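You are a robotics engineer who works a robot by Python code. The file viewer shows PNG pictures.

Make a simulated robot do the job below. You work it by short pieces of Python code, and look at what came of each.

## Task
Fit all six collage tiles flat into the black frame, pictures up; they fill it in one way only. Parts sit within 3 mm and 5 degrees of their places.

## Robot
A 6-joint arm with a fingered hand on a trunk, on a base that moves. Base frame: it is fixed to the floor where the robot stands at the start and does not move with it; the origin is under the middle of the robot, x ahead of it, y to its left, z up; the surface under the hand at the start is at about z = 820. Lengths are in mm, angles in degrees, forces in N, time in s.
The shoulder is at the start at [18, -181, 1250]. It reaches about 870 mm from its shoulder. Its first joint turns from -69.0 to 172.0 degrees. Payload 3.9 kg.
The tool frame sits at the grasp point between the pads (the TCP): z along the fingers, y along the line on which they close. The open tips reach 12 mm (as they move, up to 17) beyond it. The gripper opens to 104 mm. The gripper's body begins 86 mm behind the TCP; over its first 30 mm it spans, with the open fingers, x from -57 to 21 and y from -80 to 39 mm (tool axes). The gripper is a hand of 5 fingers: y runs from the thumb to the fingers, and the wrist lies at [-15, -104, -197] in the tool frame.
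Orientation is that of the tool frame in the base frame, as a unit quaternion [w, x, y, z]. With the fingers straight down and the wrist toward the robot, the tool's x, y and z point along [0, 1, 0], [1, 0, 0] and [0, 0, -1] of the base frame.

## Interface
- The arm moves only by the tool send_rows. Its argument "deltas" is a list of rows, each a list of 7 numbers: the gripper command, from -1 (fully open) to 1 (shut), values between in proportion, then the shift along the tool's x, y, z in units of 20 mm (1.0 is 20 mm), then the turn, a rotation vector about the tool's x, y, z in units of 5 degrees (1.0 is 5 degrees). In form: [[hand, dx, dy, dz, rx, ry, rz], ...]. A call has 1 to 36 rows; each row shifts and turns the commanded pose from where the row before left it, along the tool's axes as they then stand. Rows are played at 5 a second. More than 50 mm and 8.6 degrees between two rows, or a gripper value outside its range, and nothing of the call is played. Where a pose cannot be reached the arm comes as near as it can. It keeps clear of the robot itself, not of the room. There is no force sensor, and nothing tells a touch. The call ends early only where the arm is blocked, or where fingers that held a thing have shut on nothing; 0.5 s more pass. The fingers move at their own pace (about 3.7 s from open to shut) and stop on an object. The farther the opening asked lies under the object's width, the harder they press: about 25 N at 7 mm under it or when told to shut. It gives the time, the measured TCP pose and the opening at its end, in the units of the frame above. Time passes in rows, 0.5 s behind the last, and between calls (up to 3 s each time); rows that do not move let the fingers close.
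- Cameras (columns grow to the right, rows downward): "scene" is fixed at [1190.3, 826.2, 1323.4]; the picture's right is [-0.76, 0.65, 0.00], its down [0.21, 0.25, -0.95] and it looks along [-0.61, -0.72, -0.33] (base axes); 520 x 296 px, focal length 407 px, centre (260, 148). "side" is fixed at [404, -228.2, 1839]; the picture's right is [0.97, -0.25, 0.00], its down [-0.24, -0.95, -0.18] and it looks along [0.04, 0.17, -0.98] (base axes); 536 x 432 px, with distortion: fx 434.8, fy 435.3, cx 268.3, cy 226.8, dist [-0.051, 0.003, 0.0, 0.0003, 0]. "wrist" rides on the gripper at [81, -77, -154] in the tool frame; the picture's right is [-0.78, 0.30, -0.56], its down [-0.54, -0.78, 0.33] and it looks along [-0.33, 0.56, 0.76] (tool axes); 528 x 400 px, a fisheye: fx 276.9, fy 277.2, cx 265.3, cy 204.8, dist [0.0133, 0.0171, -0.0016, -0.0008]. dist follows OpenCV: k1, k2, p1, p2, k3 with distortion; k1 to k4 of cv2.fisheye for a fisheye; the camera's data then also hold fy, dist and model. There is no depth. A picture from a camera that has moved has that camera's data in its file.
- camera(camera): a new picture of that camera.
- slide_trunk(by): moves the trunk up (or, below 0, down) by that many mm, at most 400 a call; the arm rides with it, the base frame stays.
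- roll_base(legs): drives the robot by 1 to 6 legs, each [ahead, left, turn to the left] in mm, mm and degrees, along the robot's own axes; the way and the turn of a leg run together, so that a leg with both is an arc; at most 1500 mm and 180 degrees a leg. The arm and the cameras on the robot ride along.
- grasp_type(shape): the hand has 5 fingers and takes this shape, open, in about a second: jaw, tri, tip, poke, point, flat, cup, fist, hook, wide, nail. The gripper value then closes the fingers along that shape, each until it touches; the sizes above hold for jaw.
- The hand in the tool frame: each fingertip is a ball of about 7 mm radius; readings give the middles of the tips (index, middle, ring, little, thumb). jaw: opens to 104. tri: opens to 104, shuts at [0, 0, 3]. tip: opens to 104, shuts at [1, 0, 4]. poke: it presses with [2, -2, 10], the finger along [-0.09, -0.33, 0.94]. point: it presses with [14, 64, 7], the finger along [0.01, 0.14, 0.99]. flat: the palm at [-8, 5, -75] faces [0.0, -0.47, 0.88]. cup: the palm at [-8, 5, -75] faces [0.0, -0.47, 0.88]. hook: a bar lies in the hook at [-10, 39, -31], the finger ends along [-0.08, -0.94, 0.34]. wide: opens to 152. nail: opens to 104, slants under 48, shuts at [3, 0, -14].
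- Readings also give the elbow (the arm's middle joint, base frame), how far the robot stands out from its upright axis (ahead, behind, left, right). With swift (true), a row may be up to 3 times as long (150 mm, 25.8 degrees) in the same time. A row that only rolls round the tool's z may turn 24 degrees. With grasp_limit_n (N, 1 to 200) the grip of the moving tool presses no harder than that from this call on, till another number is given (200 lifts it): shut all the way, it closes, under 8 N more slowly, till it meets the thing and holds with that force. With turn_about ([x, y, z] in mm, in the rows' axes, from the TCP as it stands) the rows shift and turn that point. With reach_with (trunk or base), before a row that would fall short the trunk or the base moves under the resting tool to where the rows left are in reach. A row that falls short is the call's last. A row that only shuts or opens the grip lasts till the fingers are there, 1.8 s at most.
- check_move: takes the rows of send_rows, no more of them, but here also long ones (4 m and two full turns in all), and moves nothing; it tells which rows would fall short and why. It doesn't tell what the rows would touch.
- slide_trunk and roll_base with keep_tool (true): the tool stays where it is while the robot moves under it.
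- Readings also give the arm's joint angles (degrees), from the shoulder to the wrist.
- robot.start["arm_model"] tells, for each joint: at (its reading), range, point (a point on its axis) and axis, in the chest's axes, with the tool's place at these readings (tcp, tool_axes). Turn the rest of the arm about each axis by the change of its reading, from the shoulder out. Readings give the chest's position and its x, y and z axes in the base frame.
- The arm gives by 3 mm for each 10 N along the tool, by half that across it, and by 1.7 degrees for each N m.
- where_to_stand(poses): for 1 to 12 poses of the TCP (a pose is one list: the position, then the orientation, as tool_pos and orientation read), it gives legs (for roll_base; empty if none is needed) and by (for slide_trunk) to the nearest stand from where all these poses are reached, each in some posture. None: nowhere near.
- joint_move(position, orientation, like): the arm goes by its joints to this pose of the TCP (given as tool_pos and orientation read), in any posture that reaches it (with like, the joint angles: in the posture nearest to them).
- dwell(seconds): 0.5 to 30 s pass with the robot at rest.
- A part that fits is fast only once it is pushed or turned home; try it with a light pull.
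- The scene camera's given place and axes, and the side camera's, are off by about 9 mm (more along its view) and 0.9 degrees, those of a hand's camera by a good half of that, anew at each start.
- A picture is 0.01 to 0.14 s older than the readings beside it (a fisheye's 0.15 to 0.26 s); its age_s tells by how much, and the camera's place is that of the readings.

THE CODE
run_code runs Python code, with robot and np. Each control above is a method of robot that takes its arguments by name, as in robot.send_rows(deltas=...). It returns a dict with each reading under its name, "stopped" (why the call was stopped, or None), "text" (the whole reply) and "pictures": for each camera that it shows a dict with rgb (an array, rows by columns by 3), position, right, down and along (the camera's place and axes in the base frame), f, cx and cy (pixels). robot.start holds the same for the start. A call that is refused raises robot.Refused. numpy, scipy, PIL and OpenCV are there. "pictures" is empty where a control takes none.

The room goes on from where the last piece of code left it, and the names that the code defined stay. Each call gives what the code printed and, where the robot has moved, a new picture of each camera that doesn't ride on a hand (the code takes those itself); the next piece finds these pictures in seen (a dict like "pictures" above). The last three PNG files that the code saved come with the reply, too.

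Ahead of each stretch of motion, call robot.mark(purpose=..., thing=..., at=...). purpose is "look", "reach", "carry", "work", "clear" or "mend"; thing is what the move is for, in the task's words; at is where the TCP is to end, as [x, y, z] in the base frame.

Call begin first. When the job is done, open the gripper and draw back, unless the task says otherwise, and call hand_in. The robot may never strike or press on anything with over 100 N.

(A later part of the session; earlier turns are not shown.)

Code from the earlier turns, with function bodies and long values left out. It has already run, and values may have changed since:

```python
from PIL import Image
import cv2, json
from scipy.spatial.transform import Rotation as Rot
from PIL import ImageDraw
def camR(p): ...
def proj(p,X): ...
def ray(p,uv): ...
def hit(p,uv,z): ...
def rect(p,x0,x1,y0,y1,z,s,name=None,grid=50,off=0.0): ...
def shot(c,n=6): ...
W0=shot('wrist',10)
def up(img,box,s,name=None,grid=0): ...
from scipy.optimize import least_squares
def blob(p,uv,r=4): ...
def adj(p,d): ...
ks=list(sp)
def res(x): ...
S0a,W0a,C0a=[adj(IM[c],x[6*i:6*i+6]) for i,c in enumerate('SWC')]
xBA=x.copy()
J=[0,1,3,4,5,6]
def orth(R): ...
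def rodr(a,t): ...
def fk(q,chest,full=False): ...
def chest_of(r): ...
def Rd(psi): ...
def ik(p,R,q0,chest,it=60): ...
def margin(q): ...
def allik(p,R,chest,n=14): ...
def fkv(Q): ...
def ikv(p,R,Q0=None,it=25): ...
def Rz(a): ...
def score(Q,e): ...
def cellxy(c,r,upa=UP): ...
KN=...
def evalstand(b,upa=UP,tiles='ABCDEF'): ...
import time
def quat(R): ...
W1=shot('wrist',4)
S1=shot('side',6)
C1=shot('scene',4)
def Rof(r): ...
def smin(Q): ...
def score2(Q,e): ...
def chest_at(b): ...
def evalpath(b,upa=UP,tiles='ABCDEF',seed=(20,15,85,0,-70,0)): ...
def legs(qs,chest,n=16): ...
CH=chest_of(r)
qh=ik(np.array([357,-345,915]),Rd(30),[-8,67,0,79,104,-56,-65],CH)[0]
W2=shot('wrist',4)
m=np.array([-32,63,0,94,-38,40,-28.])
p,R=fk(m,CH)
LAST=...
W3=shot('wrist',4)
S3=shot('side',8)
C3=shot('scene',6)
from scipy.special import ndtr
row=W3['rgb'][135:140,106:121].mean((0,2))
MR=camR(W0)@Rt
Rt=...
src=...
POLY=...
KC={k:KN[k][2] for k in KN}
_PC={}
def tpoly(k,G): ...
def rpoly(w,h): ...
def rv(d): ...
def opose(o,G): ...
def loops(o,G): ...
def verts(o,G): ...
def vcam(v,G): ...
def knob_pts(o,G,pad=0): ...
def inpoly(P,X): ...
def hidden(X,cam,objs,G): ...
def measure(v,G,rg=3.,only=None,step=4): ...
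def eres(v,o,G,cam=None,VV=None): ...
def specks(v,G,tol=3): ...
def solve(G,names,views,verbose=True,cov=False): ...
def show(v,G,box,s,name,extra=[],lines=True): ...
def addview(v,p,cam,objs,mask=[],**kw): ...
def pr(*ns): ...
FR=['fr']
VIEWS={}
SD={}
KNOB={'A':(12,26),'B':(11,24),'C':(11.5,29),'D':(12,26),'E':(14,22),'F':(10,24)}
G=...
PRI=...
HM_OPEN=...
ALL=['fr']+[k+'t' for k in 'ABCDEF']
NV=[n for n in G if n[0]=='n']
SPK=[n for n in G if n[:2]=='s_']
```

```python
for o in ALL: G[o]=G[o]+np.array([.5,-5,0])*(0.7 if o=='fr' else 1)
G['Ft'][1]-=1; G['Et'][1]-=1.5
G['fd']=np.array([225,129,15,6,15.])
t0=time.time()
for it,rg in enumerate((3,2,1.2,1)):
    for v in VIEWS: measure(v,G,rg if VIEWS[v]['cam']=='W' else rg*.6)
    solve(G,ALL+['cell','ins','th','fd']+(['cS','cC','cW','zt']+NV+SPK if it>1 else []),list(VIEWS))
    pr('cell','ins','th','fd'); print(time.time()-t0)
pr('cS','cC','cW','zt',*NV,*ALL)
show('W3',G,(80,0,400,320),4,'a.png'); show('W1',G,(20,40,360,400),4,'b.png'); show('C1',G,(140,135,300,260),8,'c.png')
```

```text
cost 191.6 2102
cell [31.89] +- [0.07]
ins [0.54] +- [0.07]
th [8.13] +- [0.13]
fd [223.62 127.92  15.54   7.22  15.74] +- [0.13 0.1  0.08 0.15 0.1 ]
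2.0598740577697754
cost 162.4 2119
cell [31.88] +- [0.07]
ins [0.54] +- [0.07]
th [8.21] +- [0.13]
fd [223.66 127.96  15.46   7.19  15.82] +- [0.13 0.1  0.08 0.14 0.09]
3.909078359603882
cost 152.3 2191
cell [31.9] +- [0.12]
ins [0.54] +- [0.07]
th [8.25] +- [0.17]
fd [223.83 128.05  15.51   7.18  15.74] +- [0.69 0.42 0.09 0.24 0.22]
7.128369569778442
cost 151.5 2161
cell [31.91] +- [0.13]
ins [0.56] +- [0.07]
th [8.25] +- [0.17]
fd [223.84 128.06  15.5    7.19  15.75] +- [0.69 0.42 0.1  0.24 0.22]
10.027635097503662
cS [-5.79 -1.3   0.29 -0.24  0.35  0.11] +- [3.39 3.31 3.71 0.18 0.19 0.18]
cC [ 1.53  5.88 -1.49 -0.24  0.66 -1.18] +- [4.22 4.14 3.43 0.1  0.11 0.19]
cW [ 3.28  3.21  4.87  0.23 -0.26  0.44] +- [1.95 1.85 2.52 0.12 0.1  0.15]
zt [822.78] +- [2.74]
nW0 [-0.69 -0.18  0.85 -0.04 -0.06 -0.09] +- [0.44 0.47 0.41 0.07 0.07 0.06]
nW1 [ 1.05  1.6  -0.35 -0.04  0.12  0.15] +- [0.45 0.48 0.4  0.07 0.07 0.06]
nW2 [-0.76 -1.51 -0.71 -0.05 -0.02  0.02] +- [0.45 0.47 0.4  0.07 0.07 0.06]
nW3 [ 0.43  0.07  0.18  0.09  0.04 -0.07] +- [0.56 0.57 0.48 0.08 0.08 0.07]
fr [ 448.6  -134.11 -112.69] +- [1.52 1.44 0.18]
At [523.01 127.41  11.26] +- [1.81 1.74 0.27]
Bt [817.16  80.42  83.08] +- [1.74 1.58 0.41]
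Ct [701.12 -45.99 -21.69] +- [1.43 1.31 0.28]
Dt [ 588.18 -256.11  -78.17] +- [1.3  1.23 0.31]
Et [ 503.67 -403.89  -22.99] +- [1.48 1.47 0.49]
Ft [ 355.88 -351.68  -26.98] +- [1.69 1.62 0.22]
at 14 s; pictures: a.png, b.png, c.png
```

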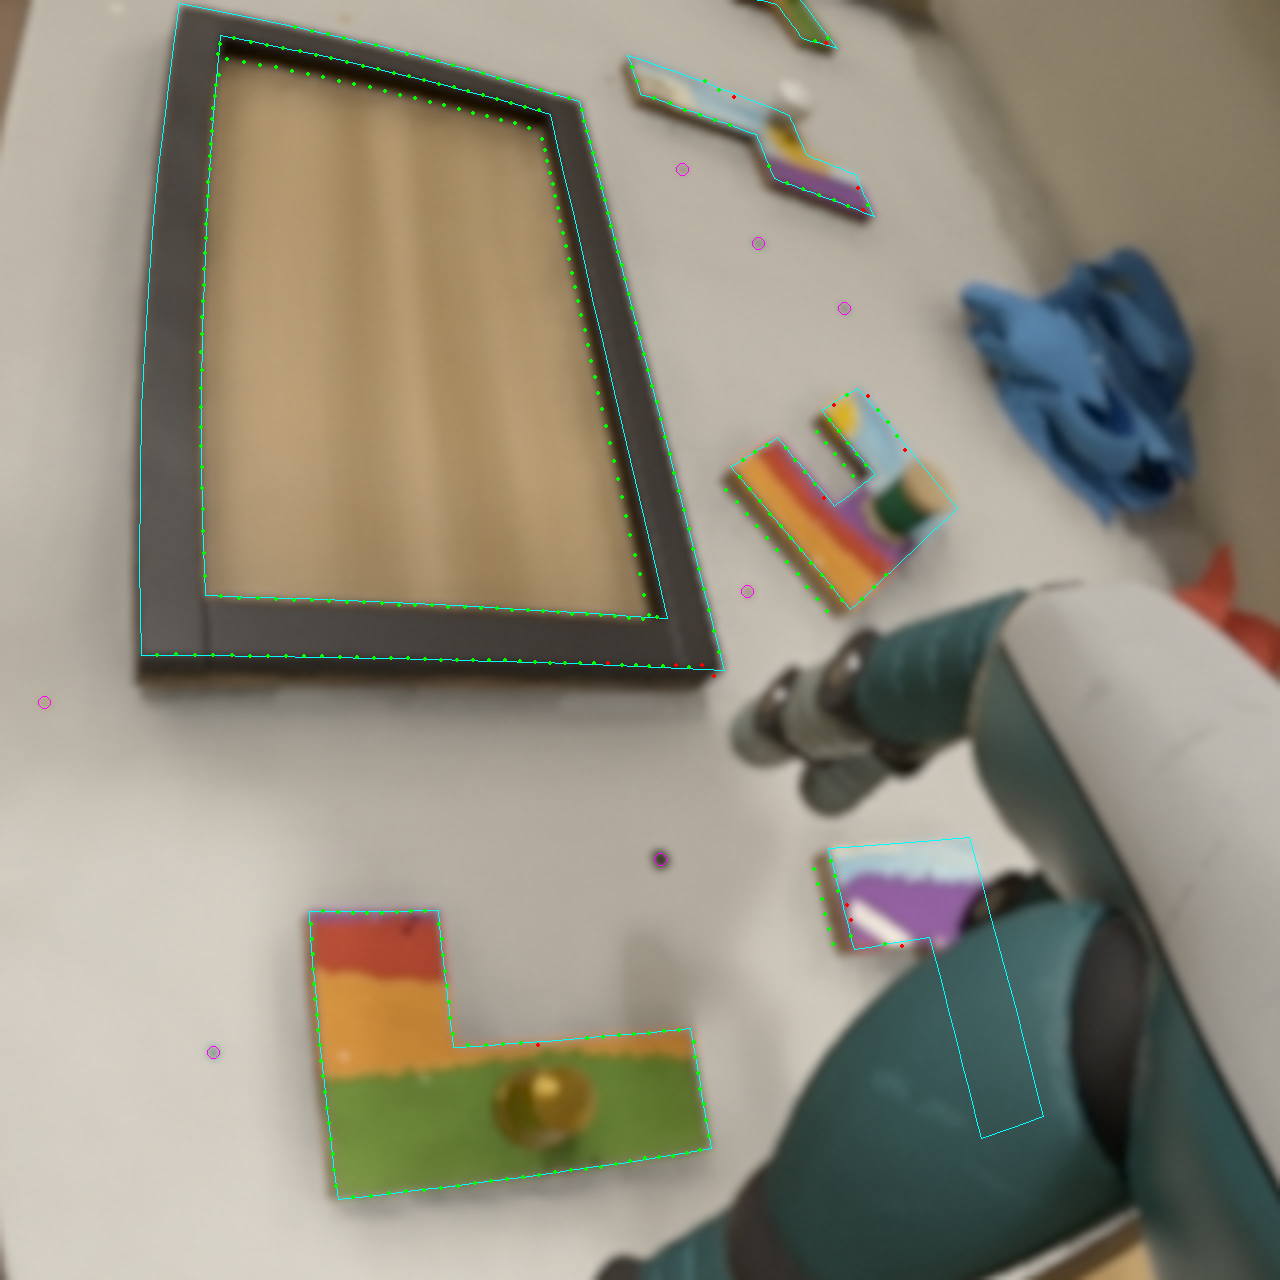

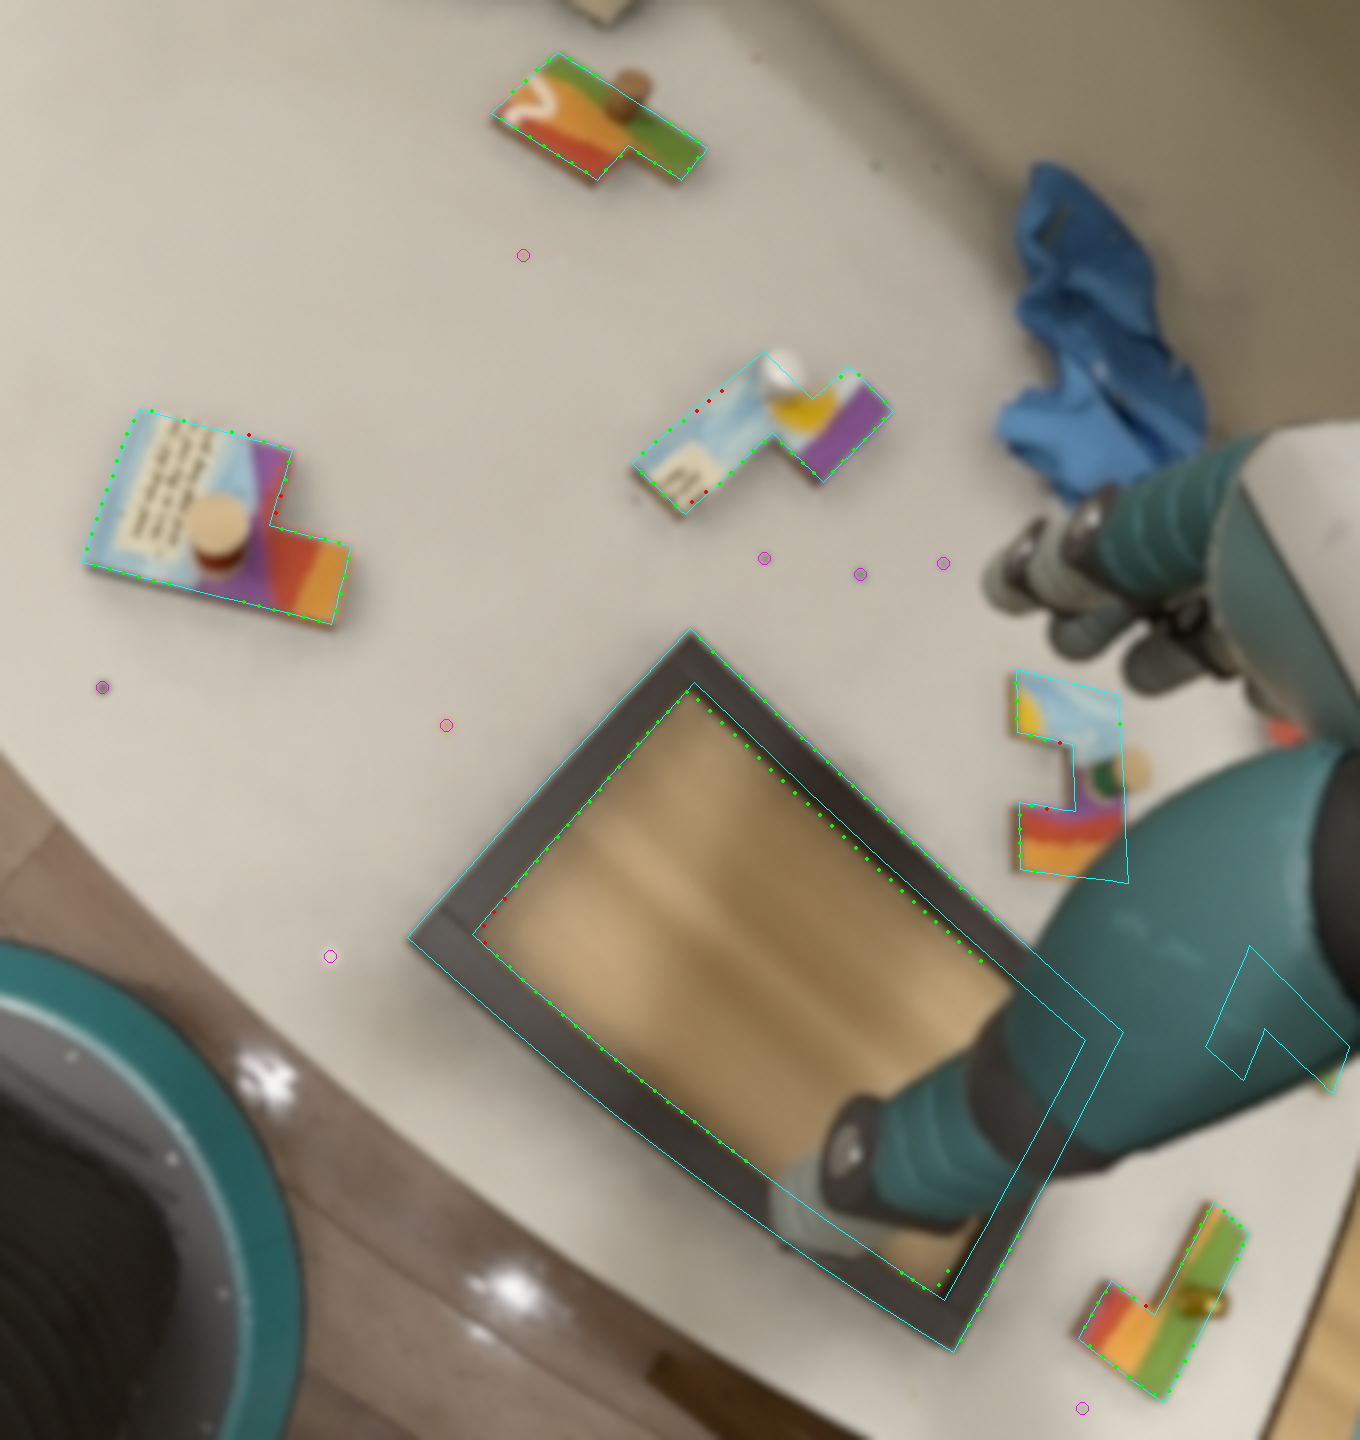

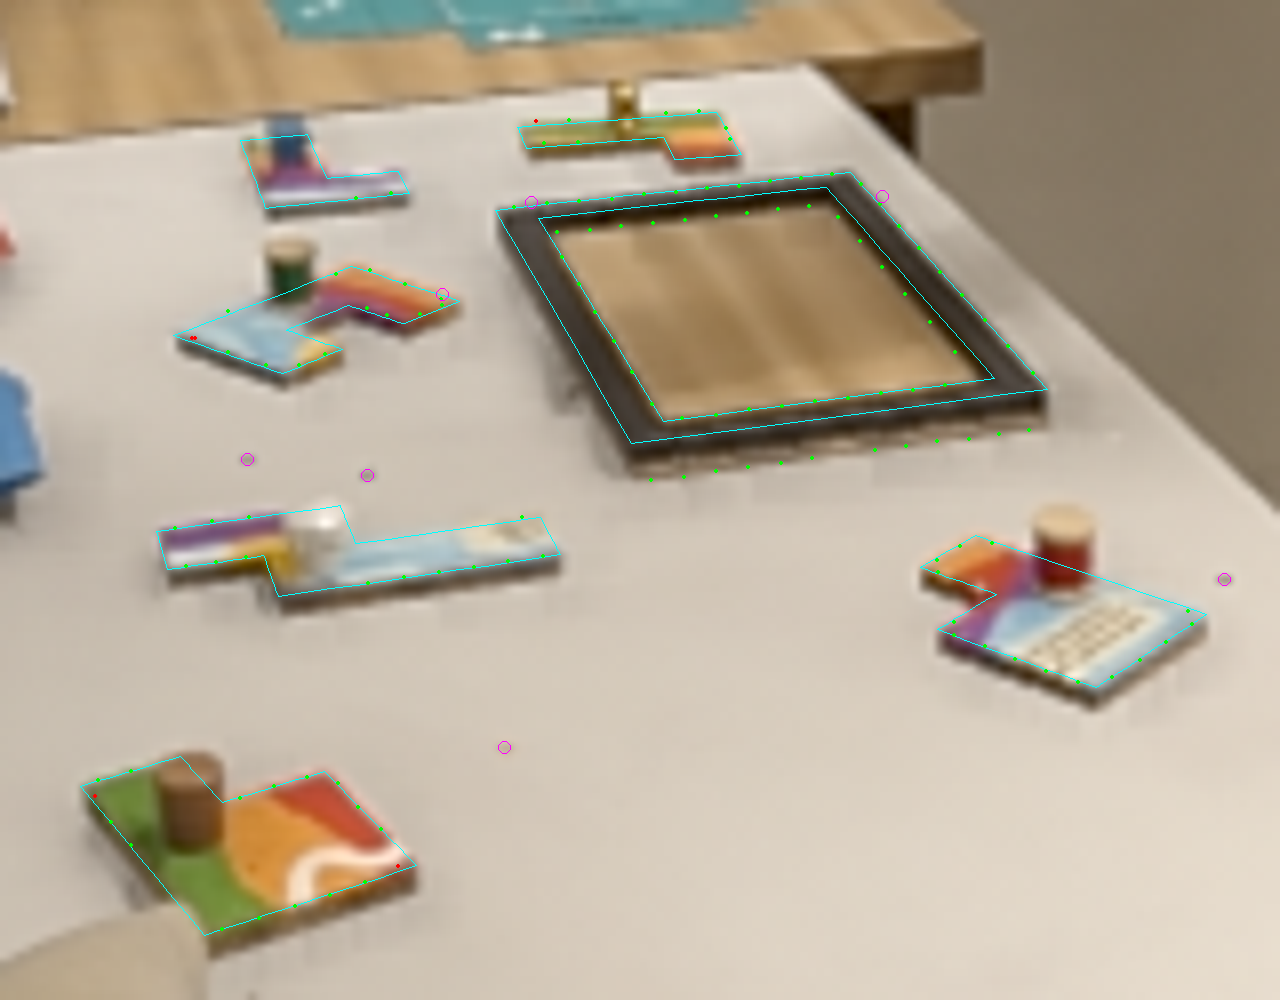

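```python
for k in ('s_rd','s_d3','s_y2'): VIEWS['C1']['sp'].pop(k,None)
WS=[W0,W1,W2,W3]
def mount():
    MR=orth(np.mean([camR(W)@Rof(W['state']) for W in WS],0)); MT=np.mean([Rof(W['state']).T@(W['position']-W['state']['tool_pos']) for W in WS]+[[81,-77,-154]],0); return MR,MT
MR,MT=mount(); print(MT)
def vtool(v,G):
    c=vcam(v,G); d=G['cW']; Rt=camR(c).T@rv(d[3:])@MR; return Rt,c['position']-Rt@(MT+MR.T@d[:3])
def circ(cam,X,r,n=40):
    d=X-cam['position']; d/=np.linalg.norm(d); a=np.cross(d,[0,.1,1]); a/=np.linalg.norm(a); b=np.cross(d,a); t=np.linspace(0,2*np.pi,n)[:,None]
    return proj(cam,X+r*(a*np.cos(t)+b*np.sin(t)))
def drawon(im,box,s,curves,col=(255,0,0)):
    d=ImageDraw.Draw(im)
    for c in curves:
        for u in (np.asarray(c)+.5-box[:2])*s-.5: d.ellipse([u[0]-1,u[1]-1,u[0]+1,u[1]+1],fill=col)
    return im
def gam(p): return 255*(np.clip(p['rgb'],0,255)/255)**.7
def hcat(ims,name,cols=None):
    cols=cols or len(ims); w=max(i.width for i in ims); h=max(i.height for i in ims); o=Image.new('RGB',(w*cols,h*((len(ims)-1)//cols+1)))
    for k,i in enumerate(ims): o.paste(i,(k%cols*w,k//cols*h))
    o.save(name)
Rt,pt=vtool('W3',G); print(pt); cam=vcam('W3',G); tips=np.array(W3['state']['fingertips'])[[0,1,4]]@Rt.T+pt
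cs=[circ(cam,X,7) for X in tips]
hcat([drawon(up(gam(W3),b,11,grid=10),b,11,cs) for b in ((252,155,312,215),(202,305,262,365))],'a.png')
ims=[]
for cam_,p_,b in ((vcam('C1',G),C3,(196,110,236,160)),(vcam('S3',G),S3,(262,325,302,375))):
    ims.append(drawon(up(gam(p_),b,16),b,16,[circ(cam_,X,7,20) for X in tips]))
hcat(ims,'b.png')
def ring(o,G,r,z,n=30):
    R,t=opose(o,G); a=np.linspace(0,2*np.pi,n); return np.c_[r*np.cos(a),r*np.sin(a),np.full(n,z)]@R.T+t
ims=[]
for v in ('C1','W1','W3'):
  for k in 'ABCDEF':
    cam=vcam(v,G); u=proj(cam,ring(k+'t',G,0,18)[0]).round().astype(int); h=11 if v=='C1' else 22; b=(u[0]-h,u[1]-h,u[0]+h,u[1]+h); s=132//h
    ims.append(drawon(up(gam(VIEWS[v]['p']),b,s),b,s,[proj(cam,ring(k+'t',G,10,z,16)) for z in (8,32)],(0,255,255)))
hcat(ims,'c.png',6)
```

```text
[  81.18  -75.71 -154.54]
[ 357.05 -344.64  914.78]
at 14 s; pictures: a.png, b.png, c.png
```

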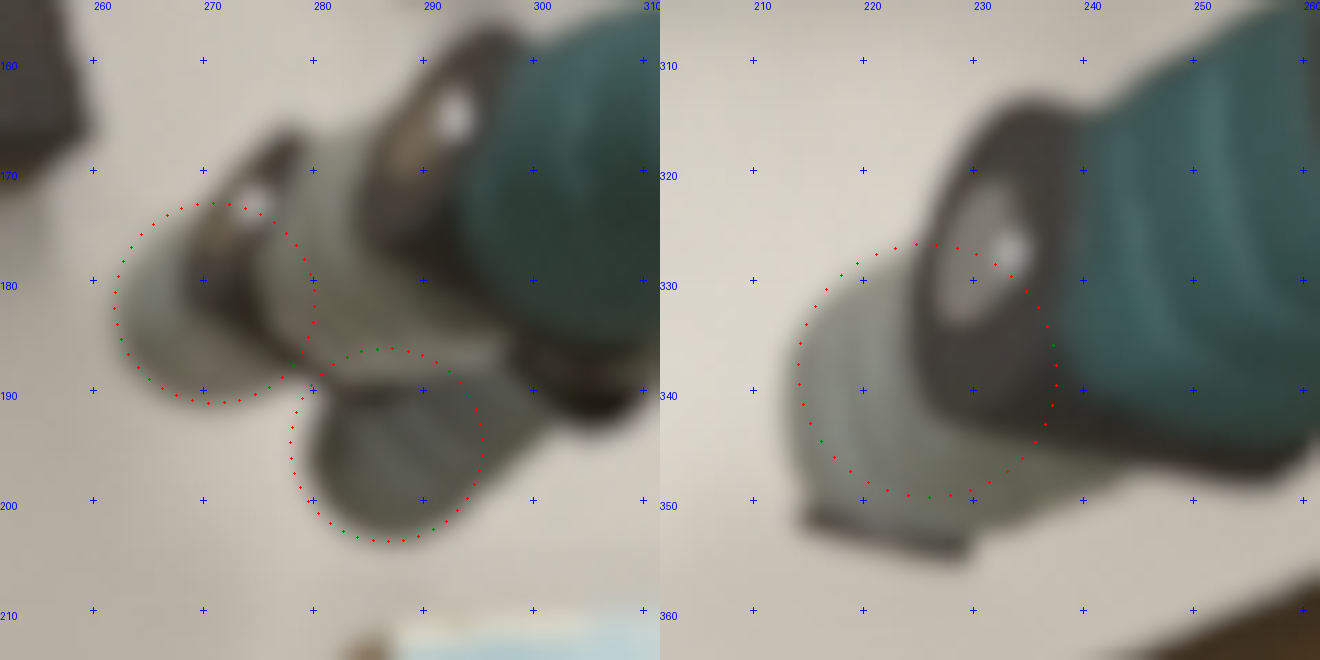

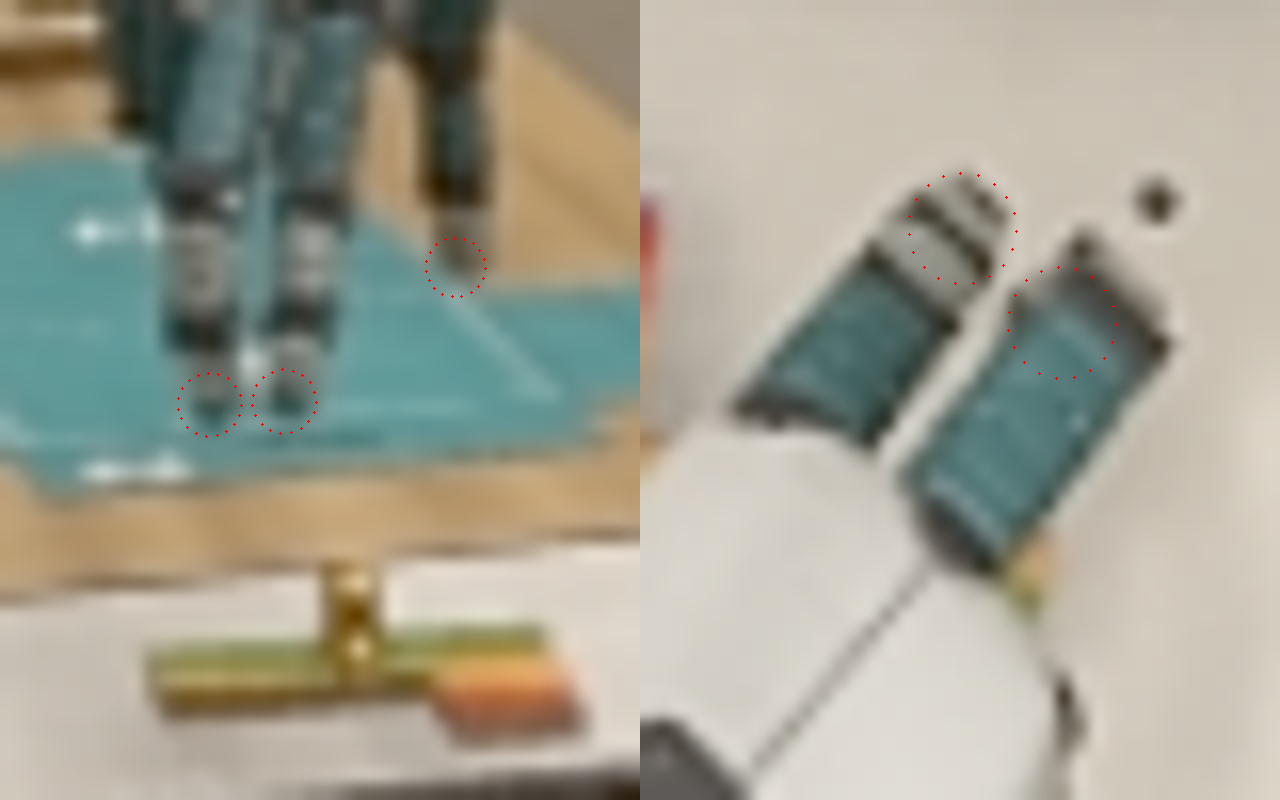

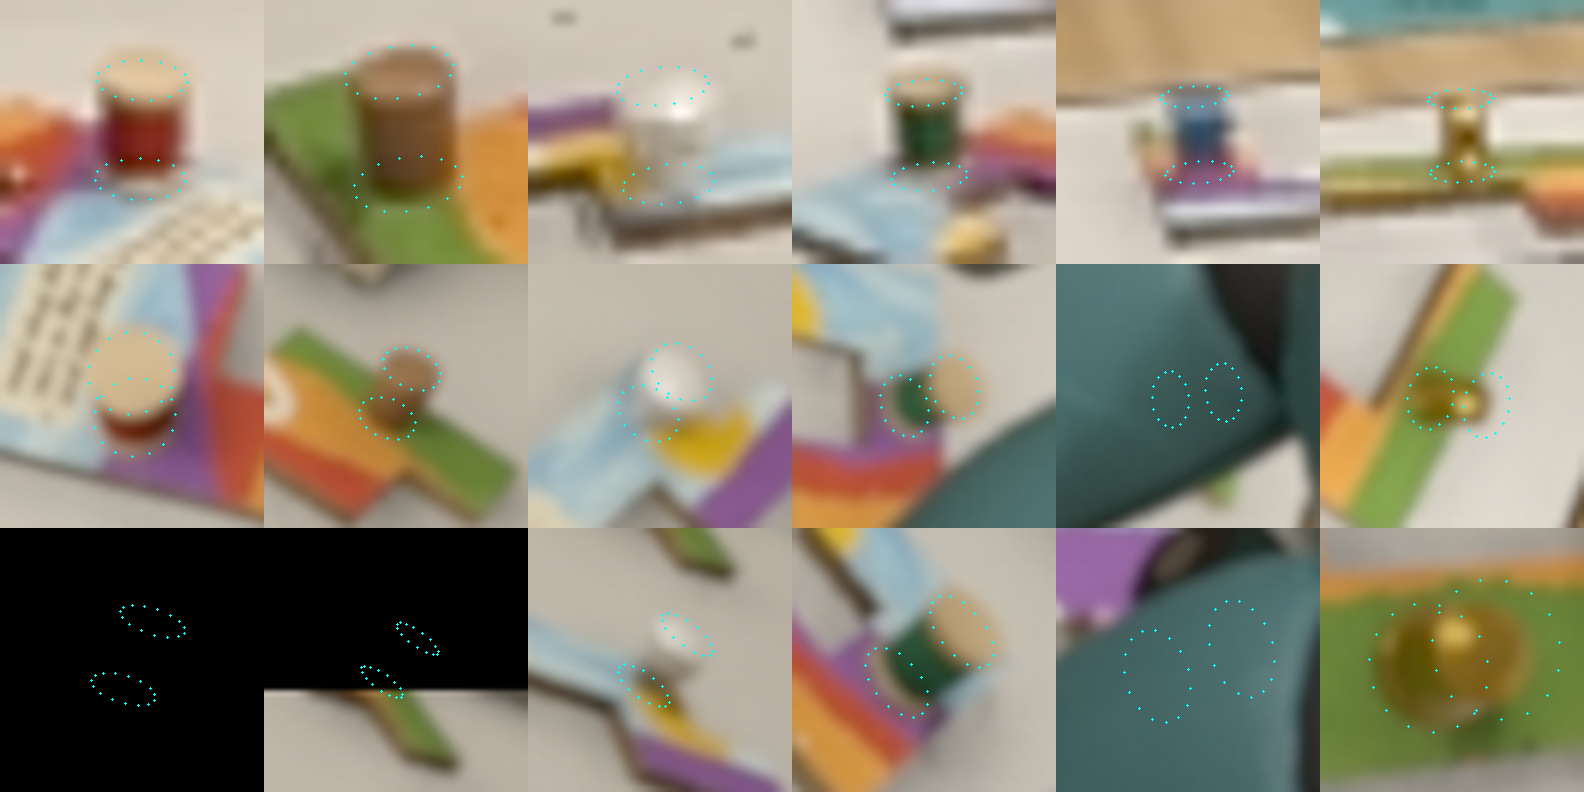

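```python
from scipy.interpolate import PchipInterpolator
from scipy.ndimage import gaussian_filter1d
CMD=[Rd(30),np.array([357,-345,915.])]; GR=[-1.]
gval=lambda w:float(np.clip(1-w/52,-1,1))
def rows_for(poses,grips):
    R,p=CMD; rows=[]
    for (R1,p1),g in zip(poses,grips):
        rows.append([float(g),*(R.T@(p1-p)/20).tolist(),*(np.degrees(Rot.from_matrix(R.T@R1).as_rotvec())/5).tolist()]); R,p=R1,p1
    return rows
def path(wps,n=None,v=32,w=6.5,blend=12,nmin=2):
    Rs=[CMD[0]]+[a[0] for a in wps]; ps=np.array([CMD[1]]+[a[1] for a in wps],float)
    dr=[Rot.from_matrix(Rs[i].T@Rs[i+1]).as_rotvec() for i in range(len(wps))]
    L=np.array([max(np.linalg.norm(ps[i+1]-ps[i]),np.degrees(np.linalg.norm(dr[i]))*v/w,1e-3) for i in range(len(wps))]); S=np.r_[0,np.cumsum(L)]
    ss=np.linspace(0,S[-1],400); X=np.stack([np.interp(ss,S,c) for c in (*ps.T,np.arange(len(ps)))],1)
    if len(wps)>1:
        Y=np.concatenate([2*X[0]-X[:0:-1],X,2*X[-1]-X[-2::-1]]); X[:,:3]=gaussian_filter1d(Y,blend/S[-1]*400,axis=0)[399:799,:3]
    n=n or max(nmin,int(np.ceil(S[-1]/v))+3)
    sp_=np.minimum(np.minimum(np.arange(n)+.7,n-np.arange(n)-.6)/3.,1); t=np.cumsum(sp_)/sp_.sum()*S[-1]; out=[]
    for s in t:
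        x=[np.interp(s,ss,c) for c in X.T]; i=min(int(x[3]),len(wps)-1); out.append((Rs[i]@Rot.from_rotvec(dr[i]*(x[3]-i)).as_matrix(),np.array(x[:3])))
    out[-1]=(Rs[-1],ps[-1]); return out
def sim(poses):
    q=np.array(LAST['joint angles']); ch=chest_of(LAST); o=[]
    for R,p in poses:
        q1,e=ik(p,R,q,ch); o.append([e,margin(q1),smin(q1[J][None])[0],abs(q1-q).max()]); q=q1
    o=np.array(o); print('sim rows',len(poses),'err %.1f margin %.0f smin %.0f step %.0f'%(o[:,0].max(),o[:,1].min(),o[:,2].min(),o[:,3].max()),q[J].round()); return o[:,0].max()<1 and o[:,1].min()>1
def brief(r): print({k:r.get(k) for k in ('stopped','clock','tool_pos','gripper_width','joint angles')},'tips',[r['fingertips'][i] for i in (0,1,4)],'cmd',CMD[1].round(1))
def go(poses,grip=None,**kw):
    global LAST
    grips=[GR[0]]*len(poses) if grip is None else ([grip]*len(poses) if np.isscalar(grip) else list(grip))
    assert sim(poses),'path not feasible'
    rows=rows_for(poses,grips); r=robot.send_rows(deltas=rows,**kw); LAST=r; CMD[:]=[poses[-1][0],poses[-1][1].copy()]; GR[0]=grips[-1]; brief(r)
    if r['stopped']: print(r['text']); raise RuntimeError('stopped')
    return r
def wview(v,objs,mask):
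    p=shot('wrist',4); p['state']=LAST; p['cmd']=(CMD[0].copy(),CMD[1].copy()); WS.append(p); addview(v,p,'W',objs,mask); PRI['n'+v]=(np.zeros(6),np.array([1,1,1,.15,.15,.15])); return p
for n in NV: PRI[n]=(np.zeros(6),np.array([1,1,1,.15,.15,.15]))
tg=np.array([*G['Ft'][:2],856.])
robot.mark(purpose='reach',thing='green L tile with the brass knob',at=tg.tolist())
r=go(path([(Rd(30),tg+[0,0,35]),(Rd(30),tg)],n=12),gval(36)); print(r['text'],list(r['pictures']))
p=wview('W4',ALL,HM_OPEN); show('W4',G,(0,0,528,400),3,'a.png')
```

```text
sim rows 12 err 0.0 margin 52 smin 42 step 2 [  1.  57.  66.  94. -63. -72.]
{'stopped': None, 'clock': 17.1, 'tool_pos': [355.9, -351.1, 855.7], 'gripper_width': 36.2, 'joint angles': [0.0, 57.3, 0.0, 68.0, 94.8, -62.1, -71.4]} tips [[8.8, 25.0, 4.7], [-8.8, 25.1, 3.5], [-0.1, -26.3, 3.0]] cmd [ 355.9 -351.7  856. ]
clock: 17.1
tool_pos: [355.9, -351.1, 855.7]
orientation: [-0.001, 0.5, 0.866, 0.001]
gripper_width: 36.2
shape: tri
fingertips: [[8.8, 25.0, 4.7], [-8.8, 25.1, 3.5], [-25.1, -8.4, -54.9], [-37.4, -8.9, -62.2], [-0.1, -26.3, 3.0]]
joint angles: [0.0, 57.3, 0.0, 68.0, 94.8, -62.1, -71.4]
elbow: [59.2, -206.2, 1167.9]
joints allow a turn about the tool's z of: [210.0, -30.0]
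trunk travel left (down, up): [-449.0, 8.0]
robot x, y, heading: [102.7, 253.2, -10.0]
stands out: [415.0, 305.0, 289.0, 685.0]
chest position: [69.2, 250.4, 1346.0]
chest axes: [[0.9847, -0.1743, -0.0004], [0.1743, 0.9847, 0.0044], [-0.0004, -0.0044, 1.0]] []
at 17 s; pictures: scene, side, a.png
```

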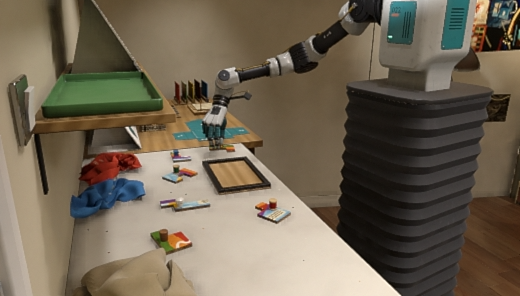

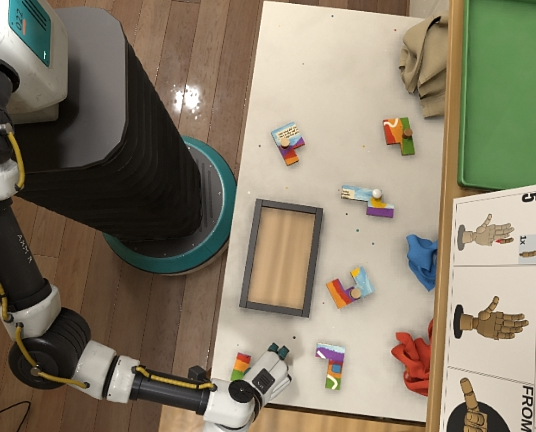

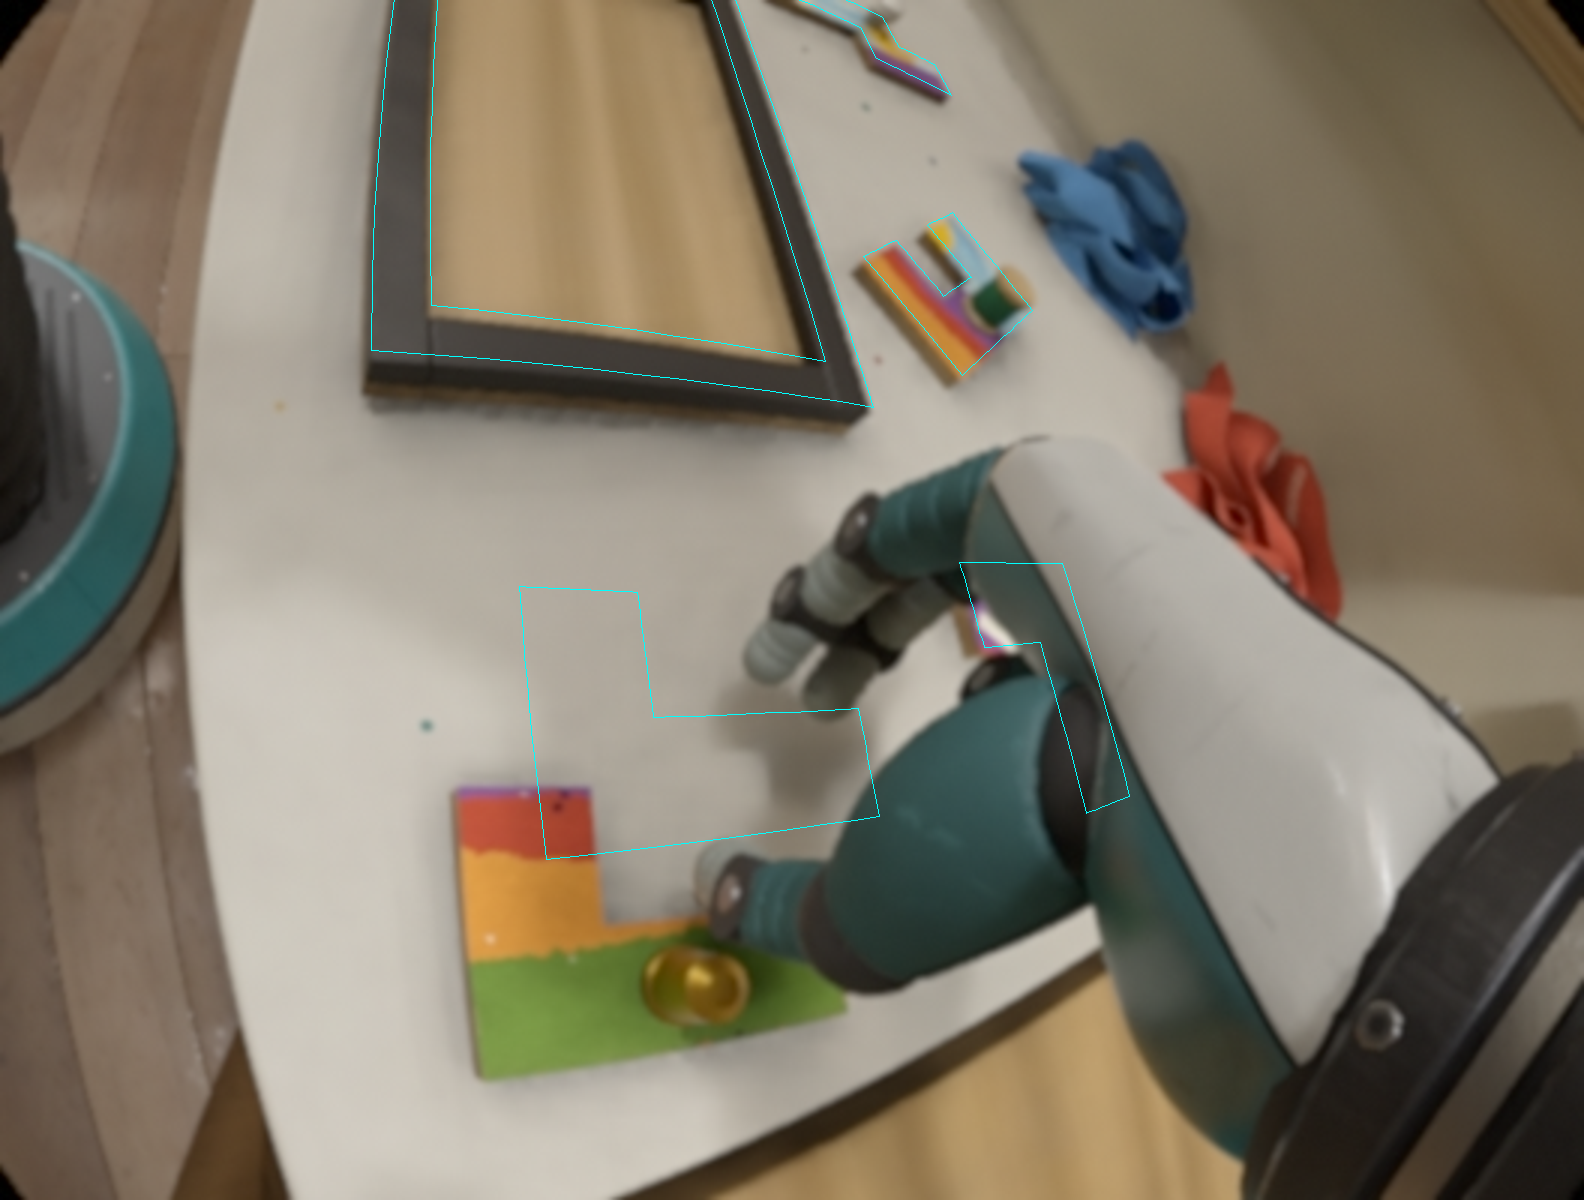

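```python
HM_36=[[(246,215),(258,190),(285,163),(335,143),(370,142),(528,250),(528,400),(410,400),(365,305),(295,335),(275,330),(262,320),(238,315),(230,290),(240,279),(275,283),(285,258),(305,240),(320,228),(322,205),(300,220),(282,241),(265,236),(250,228)]]
VIEWS['W4']['mask']=HM_36
cam=vcam('W4',G); X=hit(cam,[(152.3,262.3),(160.5,359.5),(282,336.5)],831); print(X)
G['Ft2']=np.array([*(X[1,:2]+(Rz(-27)@[47.3,15.3,0])[:2]),-27.]); VIEWS['W4']['objs']=ALL[:-1]+['Ft2']
S4=shot('side',4); addview('S4',S4,'S',ALL[:-1],[[(235,365),(280,340),(298,345),(298,420),(225,420)]],side=(90,65,40),w=.7)
for rg in (4,3,1.5,1):
    measure('W4',G,rg); specks('W4',G,rg+1); solve(G,['nW4','Ft2'],['W4'])
pr('nW4','Ft','Ft2')
VIEWS['W4']['sp'].pop('s_r2',None)
NV=[n for n in G if n[0]=='n']
solve(G,ALL+['Ft2','cell','ins','th','fd','cS','cC','cW','zt']+NV+SPK,[v for v in VIEWS if v!='S4']); pr('cW','zt','cell','ins','th','fd','Ft','Ft2',*NV)
print(vtool('W4',G))
p2=shot('wrist',2); print('change',np.abs(p2['rgb']-VIEWS['W4']['p']['rgb']).max())
show('W4',G,(100,0,400,400),3.5,'a.png'); show('S4',G,(200,100,440,410),4,'b.png'); up(seen['scene']['rgb'],(170,100,270,200),9,'c.png')
```

```text
[[ 298.28 -320.95  831.  ]
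 [ 267.52 -373.91  831.  ]
 [ 348.75 -420.51  831.  ]]
cost 49.6 328
cost 46.2 334
cost 41.1 338
cost 38.5 337
nW4 [ 0.42  0.93  2.45  0.13  0.12 -0.1 ] +- [0.17 0.28 0.25 0.06 0.05 0.03]
Ft [ 355.88 -351.68  -26.98] +- [1.69 1.62 0.22]
Ft2 [ 316.2  -383.97  -29.95] +- [0.16 0.18 0.12]
cost 159.2 2492
cW [ 2.28  3.08  3.29  0.29 -0.24  0.36] +- [2.04 1.95 2.58 0.13 0.11 0.16]
zt [821.59] +- [2.75]
cell [32.] +- [0.12]
ins [0.5] +- [0.06]
th [8.2] +- [0.13]
fd [224.87 128.67  15.44   7.18  15.83] +- [0.73 0.43 0.09 0.2  0.18]
Ft [ 354.49 -351.76  -27.03] +- [1.84 1.77 0.23]
Ft2 [ 314.6  -384.16  -30.  ] +- [1.95 1.88 0.23]
nW0 [-0.98 -0.58  0.68 -0.09 -0.07 -0.08] +- [0.61 0.66 0.58 0.08 0.08 0.07]
nW1 [ 1.25  2.29 -0.85 -0.16  0.13  0.15] +- [0.68 0.71 0.58 0.09 0.08 0.07]
nW2 [-0.9  -1.84 -1.   -0.05 -0.04  0.05] +- [0.68 0.7  0.58 0.09 0.08 0.07]
nW3 [ 0.4  -0.42 -0.46  0.08  0.05 -0.05] +- [0.67 0.69 0.57 0.08 0.08 0.07]
nW4 [ 0.31  0.42  1.54  0.11  0.12 -0.08] +- [0.67 0.69 0.65 0.09 0.09 0.07]
(array([[-0.5 ,  0.87,  0.  ],
       [ 0.87,  0.5 ,  0.  ],
       [ 0.  ,  0.  , -1.  ]]), array([ 355.28, -351.3 ,  856.57]))
change 17.5
at 17 s; pictures: a.png, b.png, c.png
```

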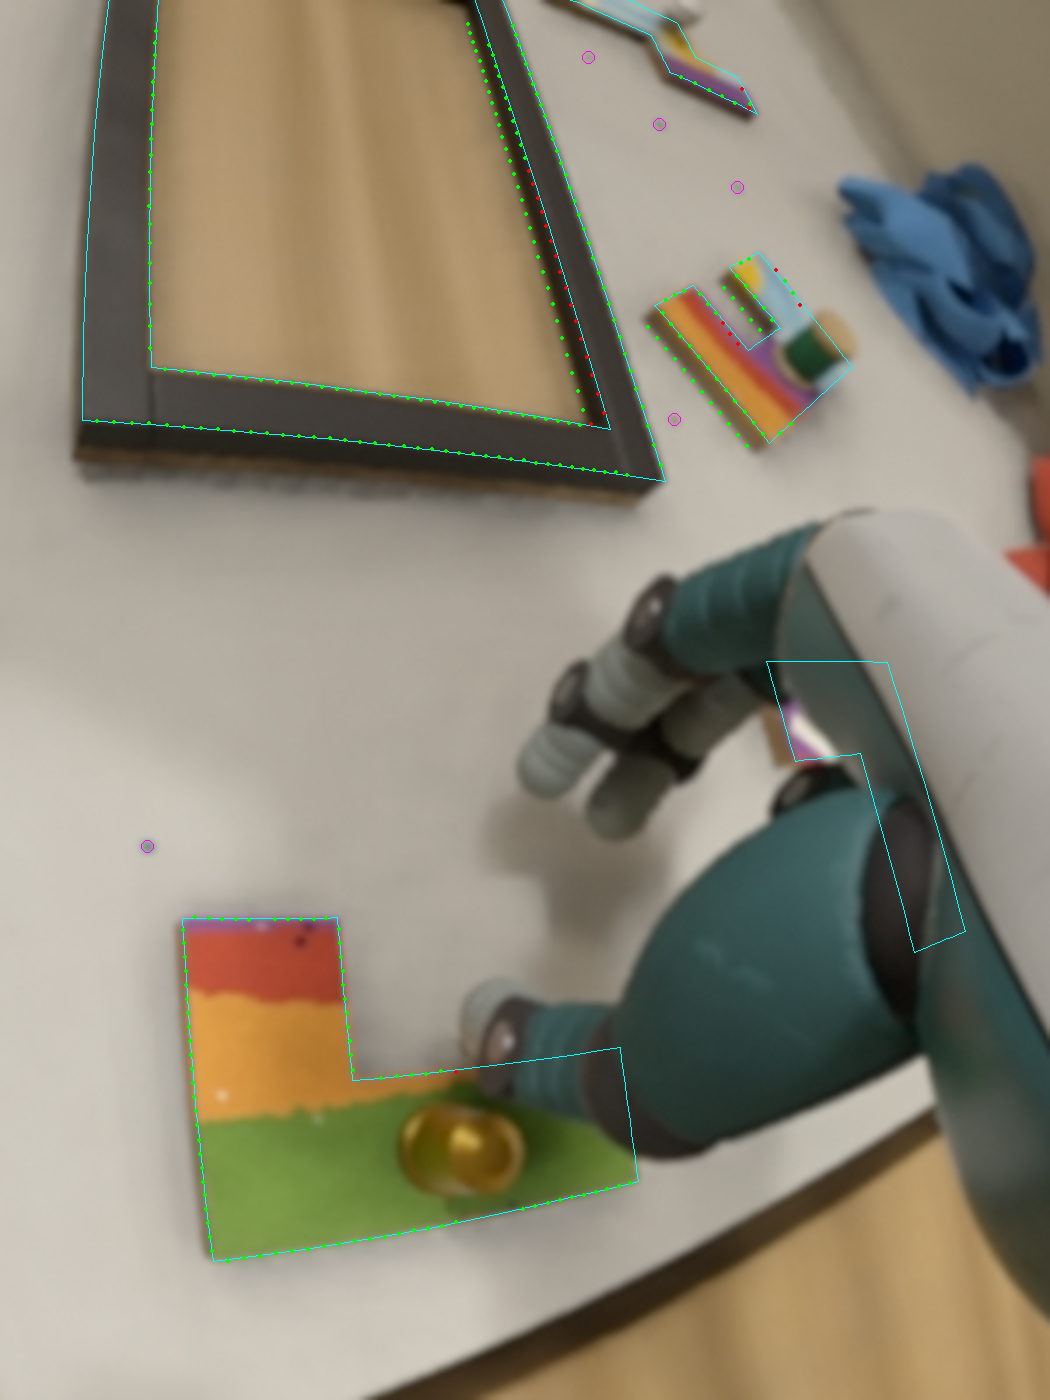

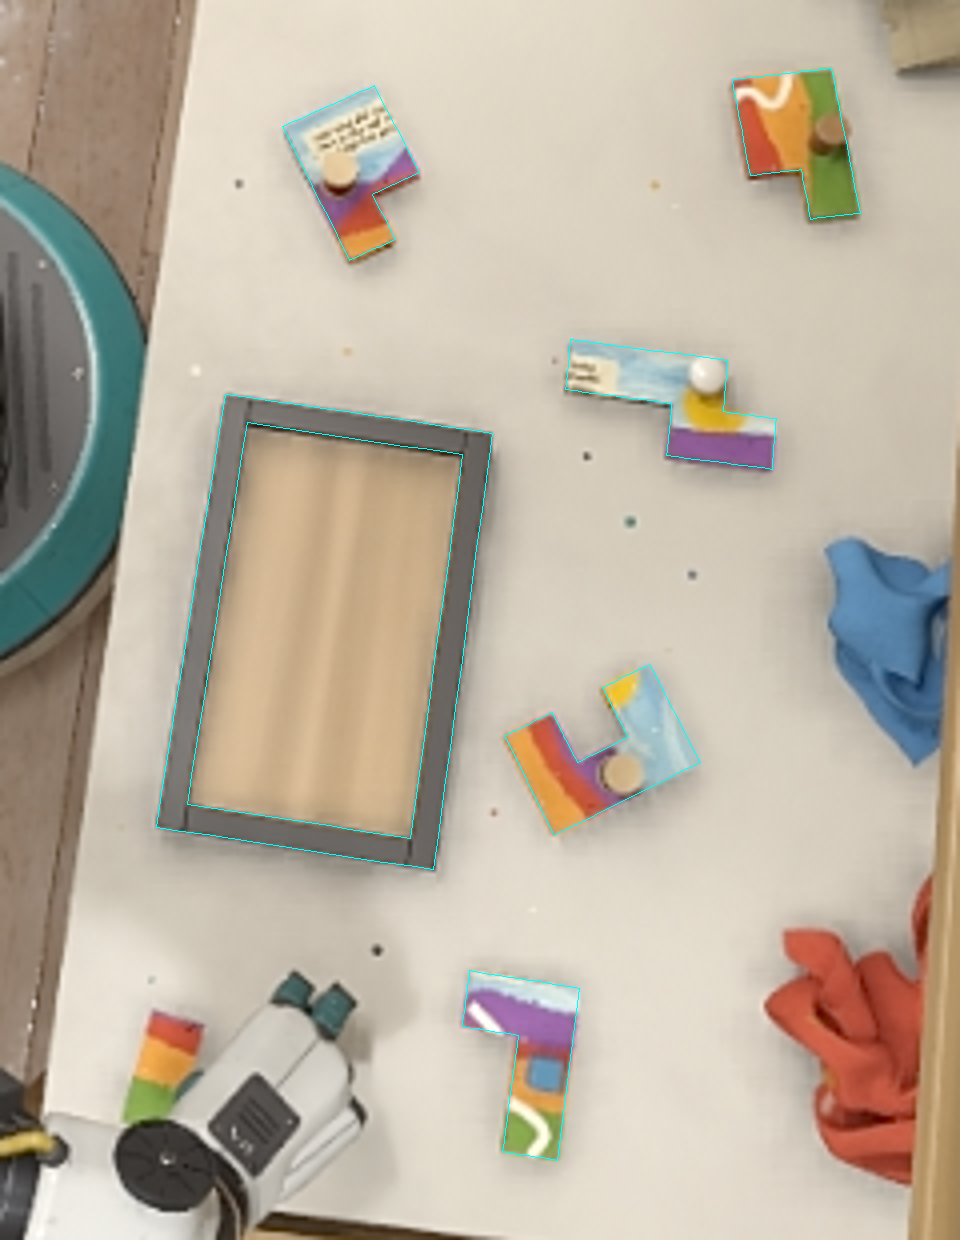

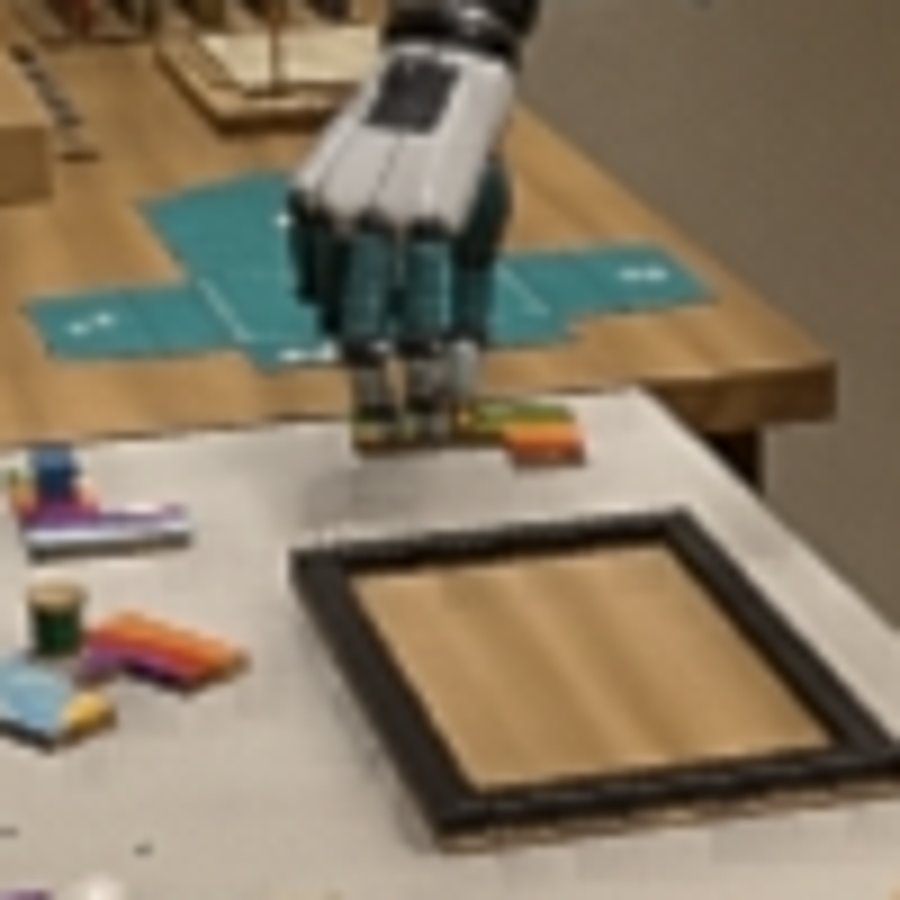

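```python
MR,MT=mount()
def place_pose(k,off=(0,0,0)):
    H=dict(G); H[k+'p']=np.array(off,float); return opose(k+'p',H)
tg=np.array([*G['Ft2'][:2],857.]); pl=place_pose('F')[1]; dpsi=G['fr'][2]-G['Ft2'][2]
wp=[(Rd(30),CMD[1]+[0,0,24]),(Rd(30),tg+[0,0,23]),(Rd(30),tg)]
ok=sim(path(wp+[(Rd(30),tg+[0,0,-12]),(Rd(30),tg+[0,0,20]),(Rd(30+dpsi),np.array([*pl[:2],877])),(Rd(30+dpsi),np.array([*pl[:2],850]))],v=10))
if ok:
    robot.mark(purpose='mend',thing='green L tile with the brass knob',at=tg.tolist())
    r=go(path(wp,n=10,blend=5))
    p=wview('W5',ALL[:-1]+['Ft2'],HM_36)
    for rg in (4,3,1.5,1):
        measure('W5',G,rg); specks('W5',G,rg+1); solve(G,['nW5'],['W5'])
    pr('nW5'); Rt,pt=vtool('W5',G); print(pt,Rt.T@(opose('Ft2',G)[1]-pt))
    show('W5',G,(100,0,400,400),3.5,'a.png')
```

```text
sim rows 43 err 0.0 margin 28 smin 24 step 17 [-15.  16. 109. -13. -69.  53.]
sim rows 10 err 0.0 margin 50 smin 40 step 3 [  0.  60.  59. 102. -65. -81.]
{'stopped': None, 'clock': 19.3, 'tool_pos': [314.3, -384.3, 856.9], 'gripper_width': 36.2, 'joint angles': [-1.3, 61.0, 0.0, 60.3, 102.7, -64.0, -80.5]} tips [[8.8, 25.0, 4.7], [-8.8, 25.1, 3.5], [-0.1, -26.3, 3.0]] cmd [ 314.6 -384.2  857. ]
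cost 44.9 275
cost 29.6 264
cost 25.7 270
cost 21.8 266
nW5 [-0.51  0.97  1.63  0.19 -0.02 -0.04] +- [0.14 0.27 0.25 0.06 0.04 0.03]
[ 314.71 -384.82  858.8 ] [ 0.42  0.07 37.21]
at 19 s; pictures: scene, side, a.png
```

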